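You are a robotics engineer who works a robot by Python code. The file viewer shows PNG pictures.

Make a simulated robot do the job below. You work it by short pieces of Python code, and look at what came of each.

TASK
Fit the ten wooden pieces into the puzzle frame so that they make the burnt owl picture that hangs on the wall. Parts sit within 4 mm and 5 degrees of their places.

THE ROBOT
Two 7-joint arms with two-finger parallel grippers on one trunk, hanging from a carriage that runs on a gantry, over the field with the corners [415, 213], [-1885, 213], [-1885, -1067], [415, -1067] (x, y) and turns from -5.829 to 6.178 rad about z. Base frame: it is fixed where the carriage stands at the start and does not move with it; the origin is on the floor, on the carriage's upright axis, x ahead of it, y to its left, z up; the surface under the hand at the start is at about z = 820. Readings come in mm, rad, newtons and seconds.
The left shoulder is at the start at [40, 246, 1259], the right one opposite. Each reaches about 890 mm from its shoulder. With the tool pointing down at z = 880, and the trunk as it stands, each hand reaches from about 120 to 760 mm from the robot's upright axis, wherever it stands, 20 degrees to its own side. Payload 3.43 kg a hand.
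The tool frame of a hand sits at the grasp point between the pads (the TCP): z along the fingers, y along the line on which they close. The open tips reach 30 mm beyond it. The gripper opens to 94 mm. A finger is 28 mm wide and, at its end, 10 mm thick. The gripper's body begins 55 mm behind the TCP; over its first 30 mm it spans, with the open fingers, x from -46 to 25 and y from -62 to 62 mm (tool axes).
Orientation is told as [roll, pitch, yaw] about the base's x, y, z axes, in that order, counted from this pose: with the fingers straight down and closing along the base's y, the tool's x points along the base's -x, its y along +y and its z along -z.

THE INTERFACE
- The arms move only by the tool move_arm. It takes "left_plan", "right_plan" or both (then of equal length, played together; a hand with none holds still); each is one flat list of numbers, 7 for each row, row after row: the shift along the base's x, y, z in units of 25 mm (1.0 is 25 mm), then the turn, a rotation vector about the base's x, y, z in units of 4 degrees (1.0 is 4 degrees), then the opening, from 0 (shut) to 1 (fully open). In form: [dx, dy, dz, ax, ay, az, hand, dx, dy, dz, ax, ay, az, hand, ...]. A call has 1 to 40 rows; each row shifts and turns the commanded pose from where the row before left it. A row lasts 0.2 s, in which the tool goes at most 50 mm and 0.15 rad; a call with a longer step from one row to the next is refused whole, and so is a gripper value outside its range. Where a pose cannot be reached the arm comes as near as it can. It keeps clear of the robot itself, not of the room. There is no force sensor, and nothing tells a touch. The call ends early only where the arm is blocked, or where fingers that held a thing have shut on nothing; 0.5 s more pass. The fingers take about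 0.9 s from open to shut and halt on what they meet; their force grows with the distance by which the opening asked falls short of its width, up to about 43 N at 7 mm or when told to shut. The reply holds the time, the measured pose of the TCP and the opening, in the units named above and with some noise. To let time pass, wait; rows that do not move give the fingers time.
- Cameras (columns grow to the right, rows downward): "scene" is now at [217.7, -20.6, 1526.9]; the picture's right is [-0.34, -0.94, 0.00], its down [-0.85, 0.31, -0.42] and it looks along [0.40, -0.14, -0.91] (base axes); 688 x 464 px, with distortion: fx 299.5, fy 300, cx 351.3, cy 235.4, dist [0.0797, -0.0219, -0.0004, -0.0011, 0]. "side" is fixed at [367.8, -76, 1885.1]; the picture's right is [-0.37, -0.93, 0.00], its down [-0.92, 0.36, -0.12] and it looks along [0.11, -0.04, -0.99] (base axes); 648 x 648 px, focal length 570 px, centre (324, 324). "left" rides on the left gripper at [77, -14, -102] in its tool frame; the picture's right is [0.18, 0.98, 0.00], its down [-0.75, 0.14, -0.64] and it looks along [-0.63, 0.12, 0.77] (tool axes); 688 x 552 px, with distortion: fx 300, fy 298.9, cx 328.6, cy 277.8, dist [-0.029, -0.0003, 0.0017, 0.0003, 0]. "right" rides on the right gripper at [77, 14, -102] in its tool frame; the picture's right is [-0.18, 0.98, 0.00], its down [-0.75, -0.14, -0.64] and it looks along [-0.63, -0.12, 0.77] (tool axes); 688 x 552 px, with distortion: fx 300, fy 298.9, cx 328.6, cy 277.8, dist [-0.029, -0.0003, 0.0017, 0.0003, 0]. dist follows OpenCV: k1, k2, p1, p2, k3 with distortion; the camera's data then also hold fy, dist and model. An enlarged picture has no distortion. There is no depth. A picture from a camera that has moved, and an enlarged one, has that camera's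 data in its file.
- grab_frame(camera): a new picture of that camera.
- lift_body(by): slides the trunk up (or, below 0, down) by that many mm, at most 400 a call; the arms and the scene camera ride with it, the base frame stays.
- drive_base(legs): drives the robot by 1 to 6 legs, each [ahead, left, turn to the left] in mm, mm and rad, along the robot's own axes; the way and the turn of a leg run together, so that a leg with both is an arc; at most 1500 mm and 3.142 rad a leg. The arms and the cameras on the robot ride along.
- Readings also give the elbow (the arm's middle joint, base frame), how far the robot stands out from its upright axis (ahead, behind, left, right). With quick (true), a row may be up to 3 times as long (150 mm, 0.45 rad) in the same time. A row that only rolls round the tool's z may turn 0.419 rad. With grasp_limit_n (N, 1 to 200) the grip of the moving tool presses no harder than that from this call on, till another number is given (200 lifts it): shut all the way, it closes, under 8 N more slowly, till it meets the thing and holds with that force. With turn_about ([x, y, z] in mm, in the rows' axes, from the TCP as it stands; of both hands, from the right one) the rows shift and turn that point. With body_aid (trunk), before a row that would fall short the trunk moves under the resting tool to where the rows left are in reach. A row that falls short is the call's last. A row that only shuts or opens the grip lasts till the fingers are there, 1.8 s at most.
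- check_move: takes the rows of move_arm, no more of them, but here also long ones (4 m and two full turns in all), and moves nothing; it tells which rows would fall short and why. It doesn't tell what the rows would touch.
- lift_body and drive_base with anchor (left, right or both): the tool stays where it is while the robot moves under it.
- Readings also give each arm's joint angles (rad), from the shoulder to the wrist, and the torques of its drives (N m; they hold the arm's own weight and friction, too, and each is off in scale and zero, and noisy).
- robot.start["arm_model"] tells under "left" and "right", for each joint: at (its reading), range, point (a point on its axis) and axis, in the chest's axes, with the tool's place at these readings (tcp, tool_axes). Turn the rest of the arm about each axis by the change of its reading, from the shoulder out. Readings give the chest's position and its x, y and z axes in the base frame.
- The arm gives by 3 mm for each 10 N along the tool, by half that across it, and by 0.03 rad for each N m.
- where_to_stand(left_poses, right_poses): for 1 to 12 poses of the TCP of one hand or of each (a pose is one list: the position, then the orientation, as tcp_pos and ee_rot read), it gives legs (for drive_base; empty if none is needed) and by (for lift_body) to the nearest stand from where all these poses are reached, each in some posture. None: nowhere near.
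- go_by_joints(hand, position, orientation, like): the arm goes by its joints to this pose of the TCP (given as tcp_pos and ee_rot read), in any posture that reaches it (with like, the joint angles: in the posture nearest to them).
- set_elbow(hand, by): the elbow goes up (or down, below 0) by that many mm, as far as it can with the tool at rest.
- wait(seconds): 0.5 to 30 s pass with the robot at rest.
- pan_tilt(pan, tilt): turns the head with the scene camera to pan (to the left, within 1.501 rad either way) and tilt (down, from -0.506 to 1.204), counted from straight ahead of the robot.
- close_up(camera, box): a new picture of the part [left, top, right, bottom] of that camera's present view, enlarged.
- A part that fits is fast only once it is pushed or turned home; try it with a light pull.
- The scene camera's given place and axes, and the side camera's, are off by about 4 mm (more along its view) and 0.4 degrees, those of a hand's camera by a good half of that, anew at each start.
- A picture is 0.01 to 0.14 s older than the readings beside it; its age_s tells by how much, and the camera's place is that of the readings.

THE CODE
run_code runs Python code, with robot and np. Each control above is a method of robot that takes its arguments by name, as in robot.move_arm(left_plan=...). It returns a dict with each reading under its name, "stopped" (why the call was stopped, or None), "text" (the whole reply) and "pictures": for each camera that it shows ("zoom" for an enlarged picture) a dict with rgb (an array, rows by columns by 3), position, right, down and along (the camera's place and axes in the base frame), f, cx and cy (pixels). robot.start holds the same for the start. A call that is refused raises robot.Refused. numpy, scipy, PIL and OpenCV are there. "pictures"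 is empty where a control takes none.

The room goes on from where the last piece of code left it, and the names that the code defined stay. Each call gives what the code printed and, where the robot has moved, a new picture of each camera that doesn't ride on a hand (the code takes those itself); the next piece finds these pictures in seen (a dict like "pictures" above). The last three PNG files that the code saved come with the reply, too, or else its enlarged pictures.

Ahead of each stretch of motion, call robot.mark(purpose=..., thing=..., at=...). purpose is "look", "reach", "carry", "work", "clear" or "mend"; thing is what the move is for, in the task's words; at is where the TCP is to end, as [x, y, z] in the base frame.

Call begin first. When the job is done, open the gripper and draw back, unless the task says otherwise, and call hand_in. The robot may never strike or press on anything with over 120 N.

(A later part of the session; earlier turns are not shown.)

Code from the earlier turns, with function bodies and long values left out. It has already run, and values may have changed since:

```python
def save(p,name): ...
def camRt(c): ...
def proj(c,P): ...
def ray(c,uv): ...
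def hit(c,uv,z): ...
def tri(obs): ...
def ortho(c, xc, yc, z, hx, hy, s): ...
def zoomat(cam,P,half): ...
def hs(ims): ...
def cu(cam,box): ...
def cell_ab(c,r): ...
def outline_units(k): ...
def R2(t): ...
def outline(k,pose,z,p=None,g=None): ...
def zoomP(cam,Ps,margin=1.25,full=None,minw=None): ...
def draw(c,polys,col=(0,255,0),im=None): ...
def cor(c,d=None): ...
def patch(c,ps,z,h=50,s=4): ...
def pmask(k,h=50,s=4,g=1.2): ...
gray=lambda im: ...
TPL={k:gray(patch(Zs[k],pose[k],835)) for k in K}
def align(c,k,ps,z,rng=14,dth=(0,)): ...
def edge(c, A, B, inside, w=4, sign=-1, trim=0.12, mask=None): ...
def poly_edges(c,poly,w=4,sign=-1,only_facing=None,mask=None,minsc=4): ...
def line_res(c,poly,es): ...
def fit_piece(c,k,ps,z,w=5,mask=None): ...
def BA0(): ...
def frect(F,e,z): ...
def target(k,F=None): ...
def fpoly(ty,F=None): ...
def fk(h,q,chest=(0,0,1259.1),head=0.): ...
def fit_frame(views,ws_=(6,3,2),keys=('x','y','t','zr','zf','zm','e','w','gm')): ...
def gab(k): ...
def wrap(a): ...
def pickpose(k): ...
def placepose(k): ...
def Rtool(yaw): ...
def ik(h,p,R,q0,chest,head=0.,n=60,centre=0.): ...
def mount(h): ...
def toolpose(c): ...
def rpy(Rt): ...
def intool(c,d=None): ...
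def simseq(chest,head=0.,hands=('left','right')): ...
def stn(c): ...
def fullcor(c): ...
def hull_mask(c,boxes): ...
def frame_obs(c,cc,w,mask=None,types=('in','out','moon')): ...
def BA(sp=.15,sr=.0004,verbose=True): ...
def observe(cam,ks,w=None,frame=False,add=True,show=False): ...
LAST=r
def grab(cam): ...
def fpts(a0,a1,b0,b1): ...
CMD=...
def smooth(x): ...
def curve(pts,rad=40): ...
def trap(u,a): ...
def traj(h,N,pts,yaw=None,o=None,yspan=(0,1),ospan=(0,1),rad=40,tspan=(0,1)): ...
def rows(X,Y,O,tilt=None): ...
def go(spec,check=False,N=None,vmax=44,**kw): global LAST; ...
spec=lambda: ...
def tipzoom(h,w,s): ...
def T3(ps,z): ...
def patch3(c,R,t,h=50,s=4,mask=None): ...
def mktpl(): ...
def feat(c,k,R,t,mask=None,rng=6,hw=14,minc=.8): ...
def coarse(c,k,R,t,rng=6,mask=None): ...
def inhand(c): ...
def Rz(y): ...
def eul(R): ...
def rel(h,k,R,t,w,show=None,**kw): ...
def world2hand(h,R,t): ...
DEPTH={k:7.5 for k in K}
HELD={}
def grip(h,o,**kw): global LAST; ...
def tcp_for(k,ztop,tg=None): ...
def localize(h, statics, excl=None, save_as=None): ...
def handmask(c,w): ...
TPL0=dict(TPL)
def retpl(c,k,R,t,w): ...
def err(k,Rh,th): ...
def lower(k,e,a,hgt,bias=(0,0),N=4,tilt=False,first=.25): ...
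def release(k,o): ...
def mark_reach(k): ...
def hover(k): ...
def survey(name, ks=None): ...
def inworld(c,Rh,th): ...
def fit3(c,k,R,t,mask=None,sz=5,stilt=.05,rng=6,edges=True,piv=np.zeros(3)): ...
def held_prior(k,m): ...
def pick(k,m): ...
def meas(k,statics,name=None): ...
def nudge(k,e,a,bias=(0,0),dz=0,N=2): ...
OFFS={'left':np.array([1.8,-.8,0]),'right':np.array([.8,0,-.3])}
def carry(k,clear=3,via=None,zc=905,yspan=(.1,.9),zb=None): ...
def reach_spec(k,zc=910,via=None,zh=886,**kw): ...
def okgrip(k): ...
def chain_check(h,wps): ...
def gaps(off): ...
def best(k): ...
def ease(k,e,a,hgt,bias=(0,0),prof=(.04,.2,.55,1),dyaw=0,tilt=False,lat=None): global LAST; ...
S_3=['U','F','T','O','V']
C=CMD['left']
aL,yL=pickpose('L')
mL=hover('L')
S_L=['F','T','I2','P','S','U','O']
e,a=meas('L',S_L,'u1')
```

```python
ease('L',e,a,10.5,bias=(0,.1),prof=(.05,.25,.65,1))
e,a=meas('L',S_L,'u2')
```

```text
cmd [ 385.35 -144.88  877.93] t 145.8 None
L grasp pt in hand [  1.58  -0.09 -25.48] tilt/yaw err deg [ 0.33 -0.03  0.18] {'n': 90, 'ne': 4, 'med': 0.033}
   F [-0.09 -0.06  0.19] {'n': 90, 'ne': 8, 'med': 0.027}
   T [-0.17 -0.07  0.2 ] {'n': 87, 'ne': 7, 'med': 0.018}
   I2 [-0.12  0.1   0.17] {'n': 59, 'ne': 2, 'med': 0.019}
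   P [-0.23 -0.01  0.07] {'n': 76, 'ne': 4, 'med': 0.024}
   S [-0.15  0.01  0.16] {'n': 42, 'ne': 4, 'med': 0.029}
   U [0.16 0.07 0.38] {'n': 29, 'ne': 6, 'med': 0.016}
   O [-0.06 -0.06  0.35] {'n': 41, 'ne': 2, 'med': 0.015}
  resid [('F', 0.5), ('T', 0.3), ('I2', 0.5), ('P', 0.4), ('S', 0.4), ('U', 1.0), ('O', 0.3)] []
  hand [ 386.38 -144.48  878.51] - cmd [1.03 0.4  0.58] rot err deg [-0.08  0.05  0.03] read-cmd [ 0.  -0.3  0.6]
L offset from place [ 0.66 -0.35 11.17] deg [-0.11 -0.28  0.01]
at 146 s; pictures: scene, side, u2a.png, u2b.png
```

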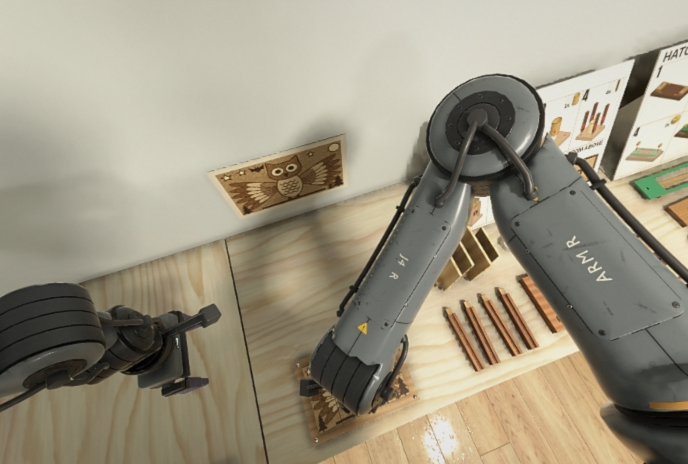

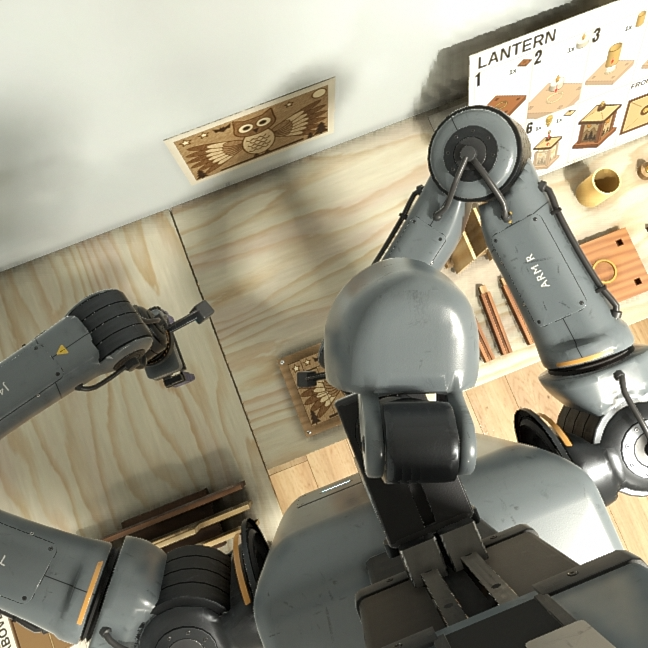

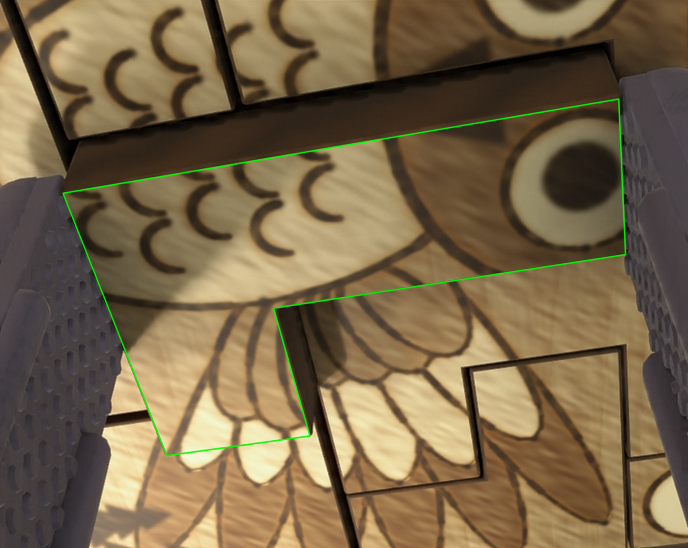

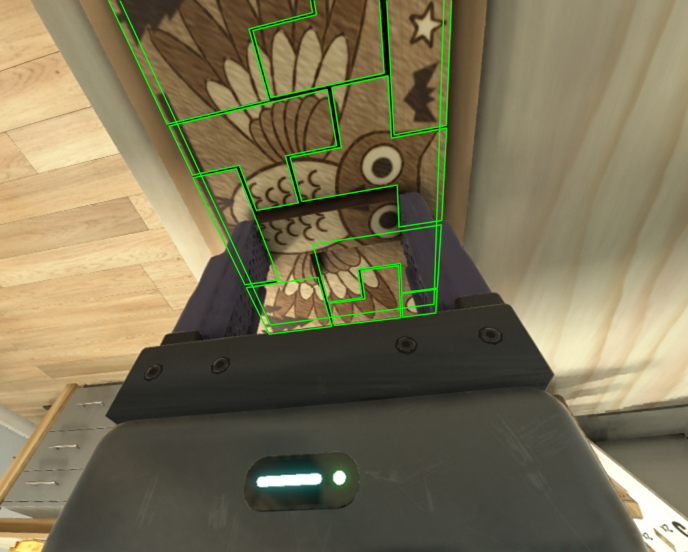

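```python
ease('L',e,a,5.3,bias=(0,0),prof=(.3,.75,1))
e,a=meas('L',S_L)
assert 4.4<e[2]<6.6 and np.abs(a[:2]).max()<.03
release('L',82)
m=rel('right','L',HELD['L'][0],HELD['L'][1]-[0,0,e[2]],LAST['right_opening'],'u3.png',rng=3); HELD['L']=m
Rh,th=localize('right',S_L,None,'u4.png'); e,a=err('L',Rh,th)
```

```text
cmd [ 384.69 -144.54  872.07] t 146.6 None
L grasp pt in hand [  1.58  -0.09 -25.49] tilt/yaw err deg [ 0.31 -0.01  0.19] {'n': 89, 'ne': 5, 'med': 0.037}
   F [0.91 0.8  1.09] {'n': 82, 'ne': 7, 'med': 0.02}
   T [0.85 0.85 1.09] {'n': 83, 'ne': 7, 'med': 0.017}
   I2 [0.92 0.93 1.17] {'n': 57, 'ne': 2, 'med': 0.019}
   P [0.84 0.91 1.07] {'n': 71, 'ne': 5, 'med': 0.026}
   S [0.92 0.88 1.08] {'n': 40, 'ne': 4, 'med': 0.029}
   U [1.1  0.89 1.19] {'n': 35, 'ne': 5, 'med': 0.021}
   O [0.81 0.77 0.99] {'n': 38, 'ne': 2, 'med': 0.013}
  resid [('F', 0.5), ('T', 0.3), ('I2', 0.4), ('P', 0.4), ('S', 0.5), ('U', 1.2), ('O', 0.3)] []
  hand [ 384.52 -144.96  873.03] - cmd [-0.17 -0.42  0.96] rot err deg [-0.07  0.04  0.03] read-cmd [-1.3  0.4  1.5]
L offset from place [-1.19 -0.82  5.68] deg [-0.08 -0.28  0.01]
opening 81.5 t 147.4 None
L grasp pt in hand [  1.51   0.23 -31.11] tilt/yaw err deg [0.17 0.04 0.95] {'n': 87, 'ne': 6, 'med': 0.027}
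   F [1.   0.68 1.16] {'n': 89, 'ne': 9, 'med': 0.021}
   T [0.92 0.73 1.13] {'n': 89, 'ne': 8, 'med': 0.018}
   I2 [1.   0.8  1.23] {'n': 57, 'ne': 2, 'med': 0.018}
   P [0.89 0.79 0.99] {'n': 73, 'ne': 4, 'med': 0.025}
   S [1.   0.76 1.12] {'n': 40, 'ne': 4, 'med': 0.031}
   U [1.17 0.8  1.26] {'n': 50, 'ne': 7, 'med': 0.026}
   O [1.01 0.87 1.25] {'n': 45, 'ne': 3, 'med': 0.021}
  resid [('F', 0.4), ('T', 0.3), ('I2', 0.4), ('P', 0.4), ('S', 0.5), ('U', 1.0), ('O', 0.3)] []
  hand [ 384.44 -144.73  872.97] - cmd [-0.24 -0.19  0.9 ] rot err deg [-0.07  0.03  0.03] read-cmd [-1.4  0.6  1.4]
L offset from place [-0.91 -0.61  0.01] deg [-0.03 -0.14  0.77]
at 147 s; pictures: scene, side, u3.png, u4.png
```

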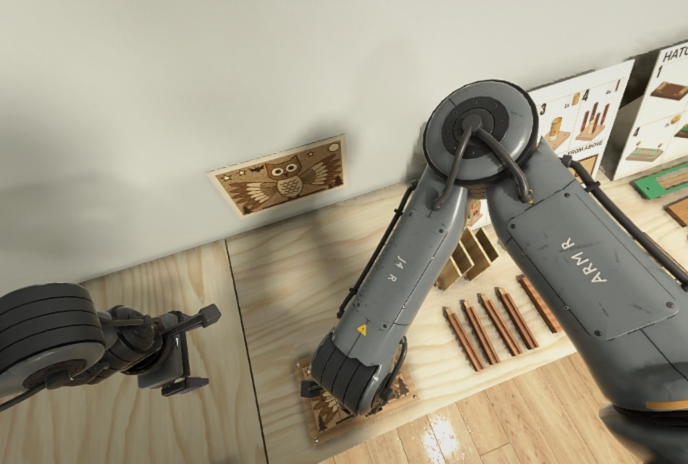

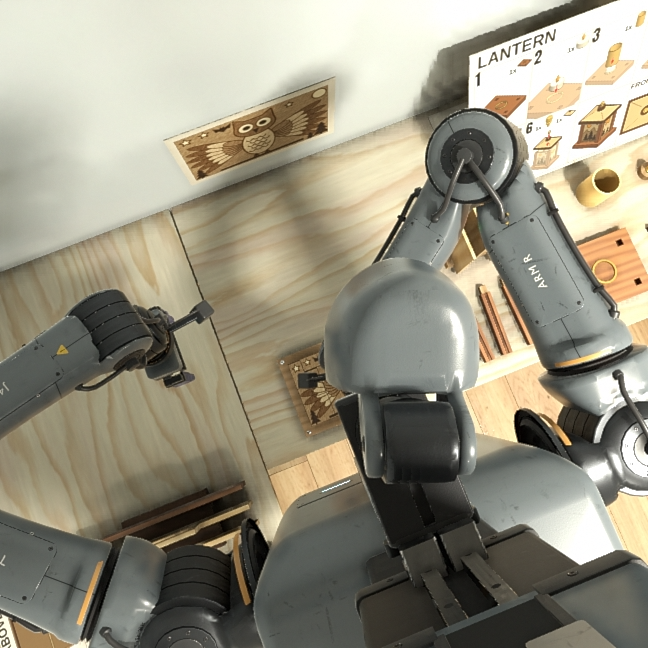

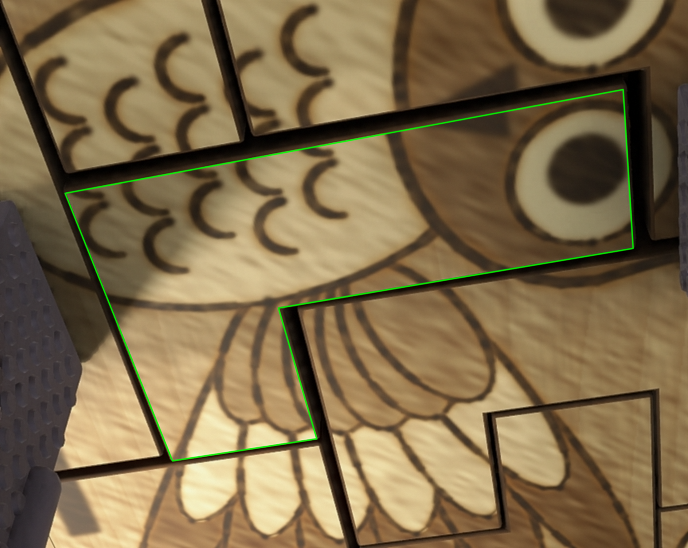

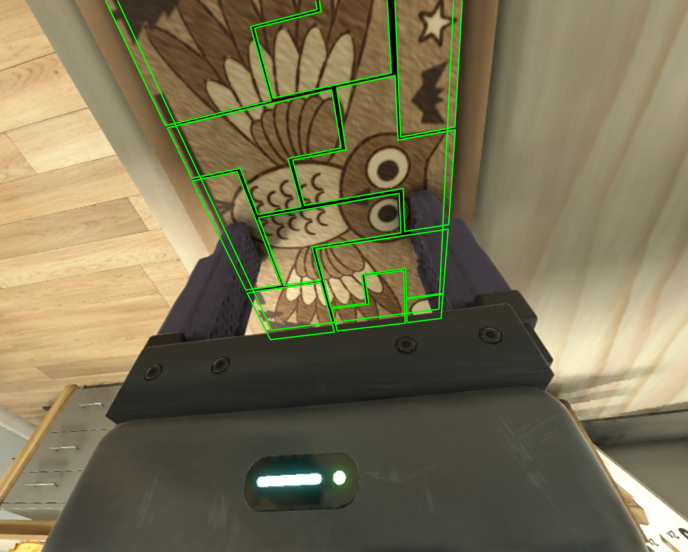

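```python
C=CMD['right']; robot.mark(purpose='clear',thing='puzzle frame',at=[550,-265,965])
go({'right':dict(pts=[np.r_[C['p'][:2],912],[550,-265,965]],o=94,ospan=(.4,1),rad=35)},vmax=34)
TPL['L']=TPL0['L']; survey('s10.png')
# heights, from the left hand camera's slanting view against the scene camera's
full=grab('left'); Rh,th=localize('right',['M','V','U','O','F','L'])
z=zoomP('right',fpoly('out'),full=cor(grab('right')),margin=1.05); save(hs([z,cu('scene',[400,100,688,400])]),'v1.png')
```

```text
right 12 cmd [ 550. -265.  965.] -1.5743 read [547.0, -264.9, 964.8] [-0.001, 0.002, -1.573] 93.7 [1.995, 0.545, -2.18, 2.187, -1.059, 0.087, -1.588] [492.2, -513.3, 1370.5]
t 150.8 chest [169.3, -110.2, 1259.2] stopped None
V in frame: off [ 0.42 -0.2 ] -0.56 {'n': 42, 'ne': 4, 'med': 0.013}
P in frame: off [-0.47 -0.28] 0.07 {'n': 117, 'ne': 6, 'med': 0.021}
T in frame: off [0.04 0.3 ] 0.12 {'n': 90, 'ne': 8, 'med': 0.014}
S in frame: off [-0.68  0.37] -0.2 {'n': 109, 'ne': 8, 'med': 0.013}
I2 in frame: off [0.38 0.21] -0.19 {'n': 64, 'ne': 3, 'med': 0.012}
F in frame: off [0.52 0.6 ] -0.14 {'n': 110, 'ne': 9, 'med': 0.018}
U in frame: off [ 0.41 -0.5 ] -0.26 {'n': 127, 'ne': 8, 'med': 0.013}
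O in frame: off [-0.53 -0.61] 0.02 {'n': 146, 'ne': 4, 'med': 0.013}
I3 in frame: off [-0.5   0.46] -0.05 {'n': 76, 'ne': 4, 'med': 0.022}
L in frame: off [-0.91 -0.59] 0.7 {'n': 97, 'ne': 6, 'med': 0.011}
   M [ 0.19 -0.5  -0.81] {'n': 6, 'ne': 4, 'med': 0.035}
   V [ 0.99 -0.39  0.61] {'n': 44, 'ne': 6, 'med': 0.04}
   U [ 0.79 -0.37  0.31] {'n': 127, 'ne': 7, 'med': 0.034}
   O [ 0.9  -0.32  0.47] {'n': 145, 'ne': 3, 'med': 0.025}
   F [ 1.04 -0.33  0.58] {'n': 2, 'ne': 3, 'med': 0.022}
   L [ 0.68 -0.37  0.15] {'n': 68, 'ne': 6, 'med': 0.032}
  resid [('M', 0.8), ('V', 1.0), ('U', 0.4), ('O', 0.3), ('F', 2.2), ('L', 0.5)] []
  hand [ 548.33 -264.96  965.31] - cmd [-1.67  0.04  0.31] rot err deg [ 0.06 -0.05  0.08] read-cmd [-3.   0.1 -0.2]
at 151 s; pictures: scene, side, s10.png, v1.png
```

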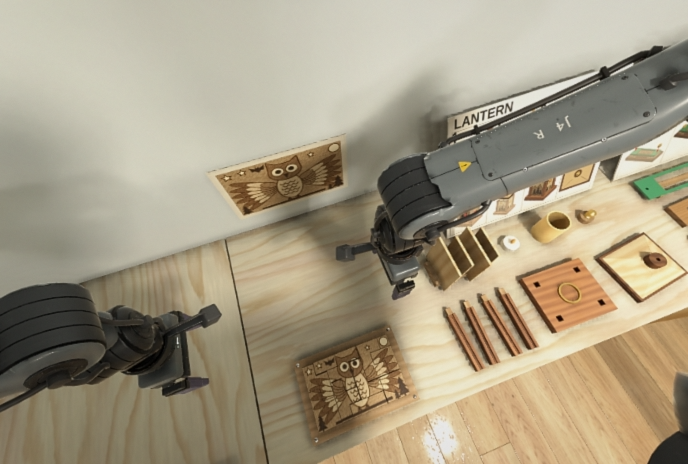

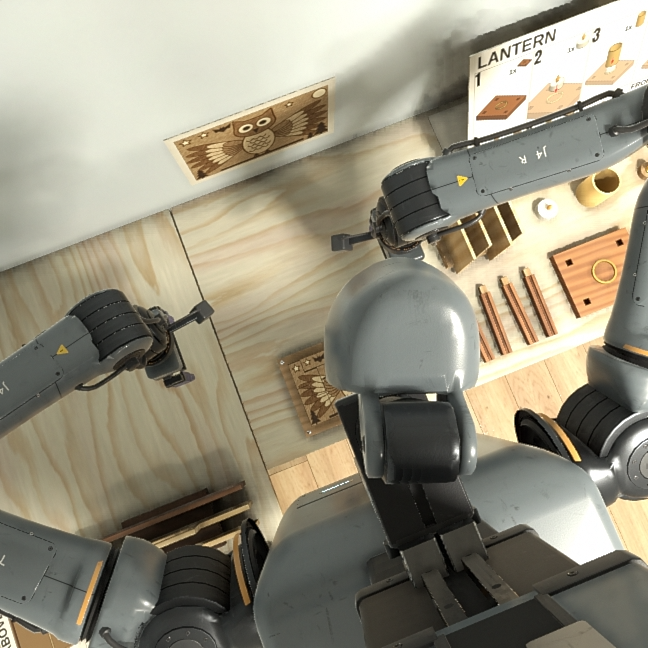

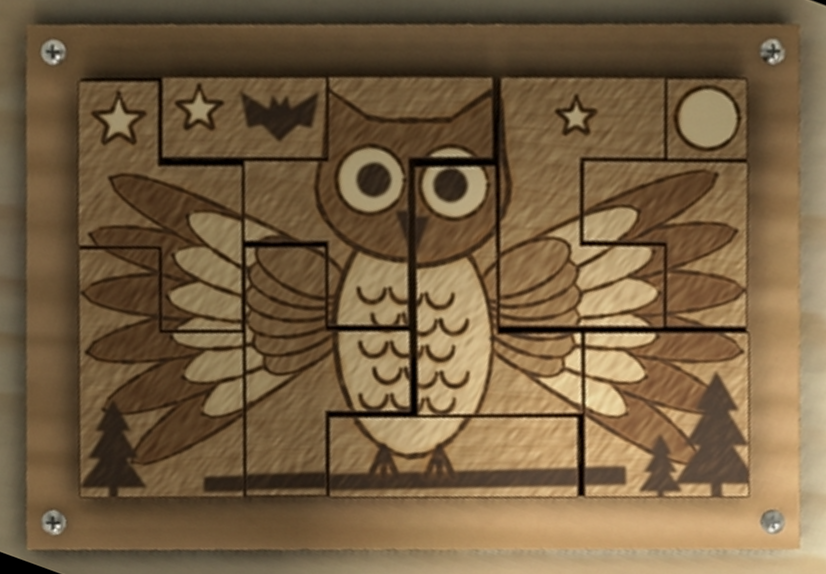

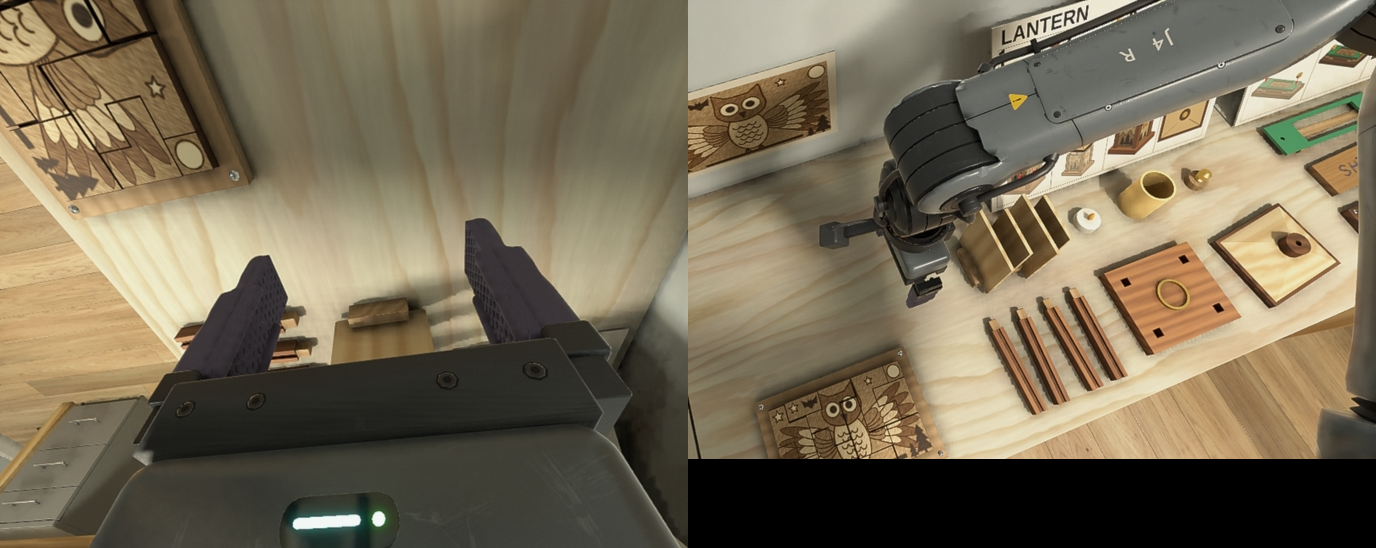

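Request:
hand_in()

```text
Handed in.
```

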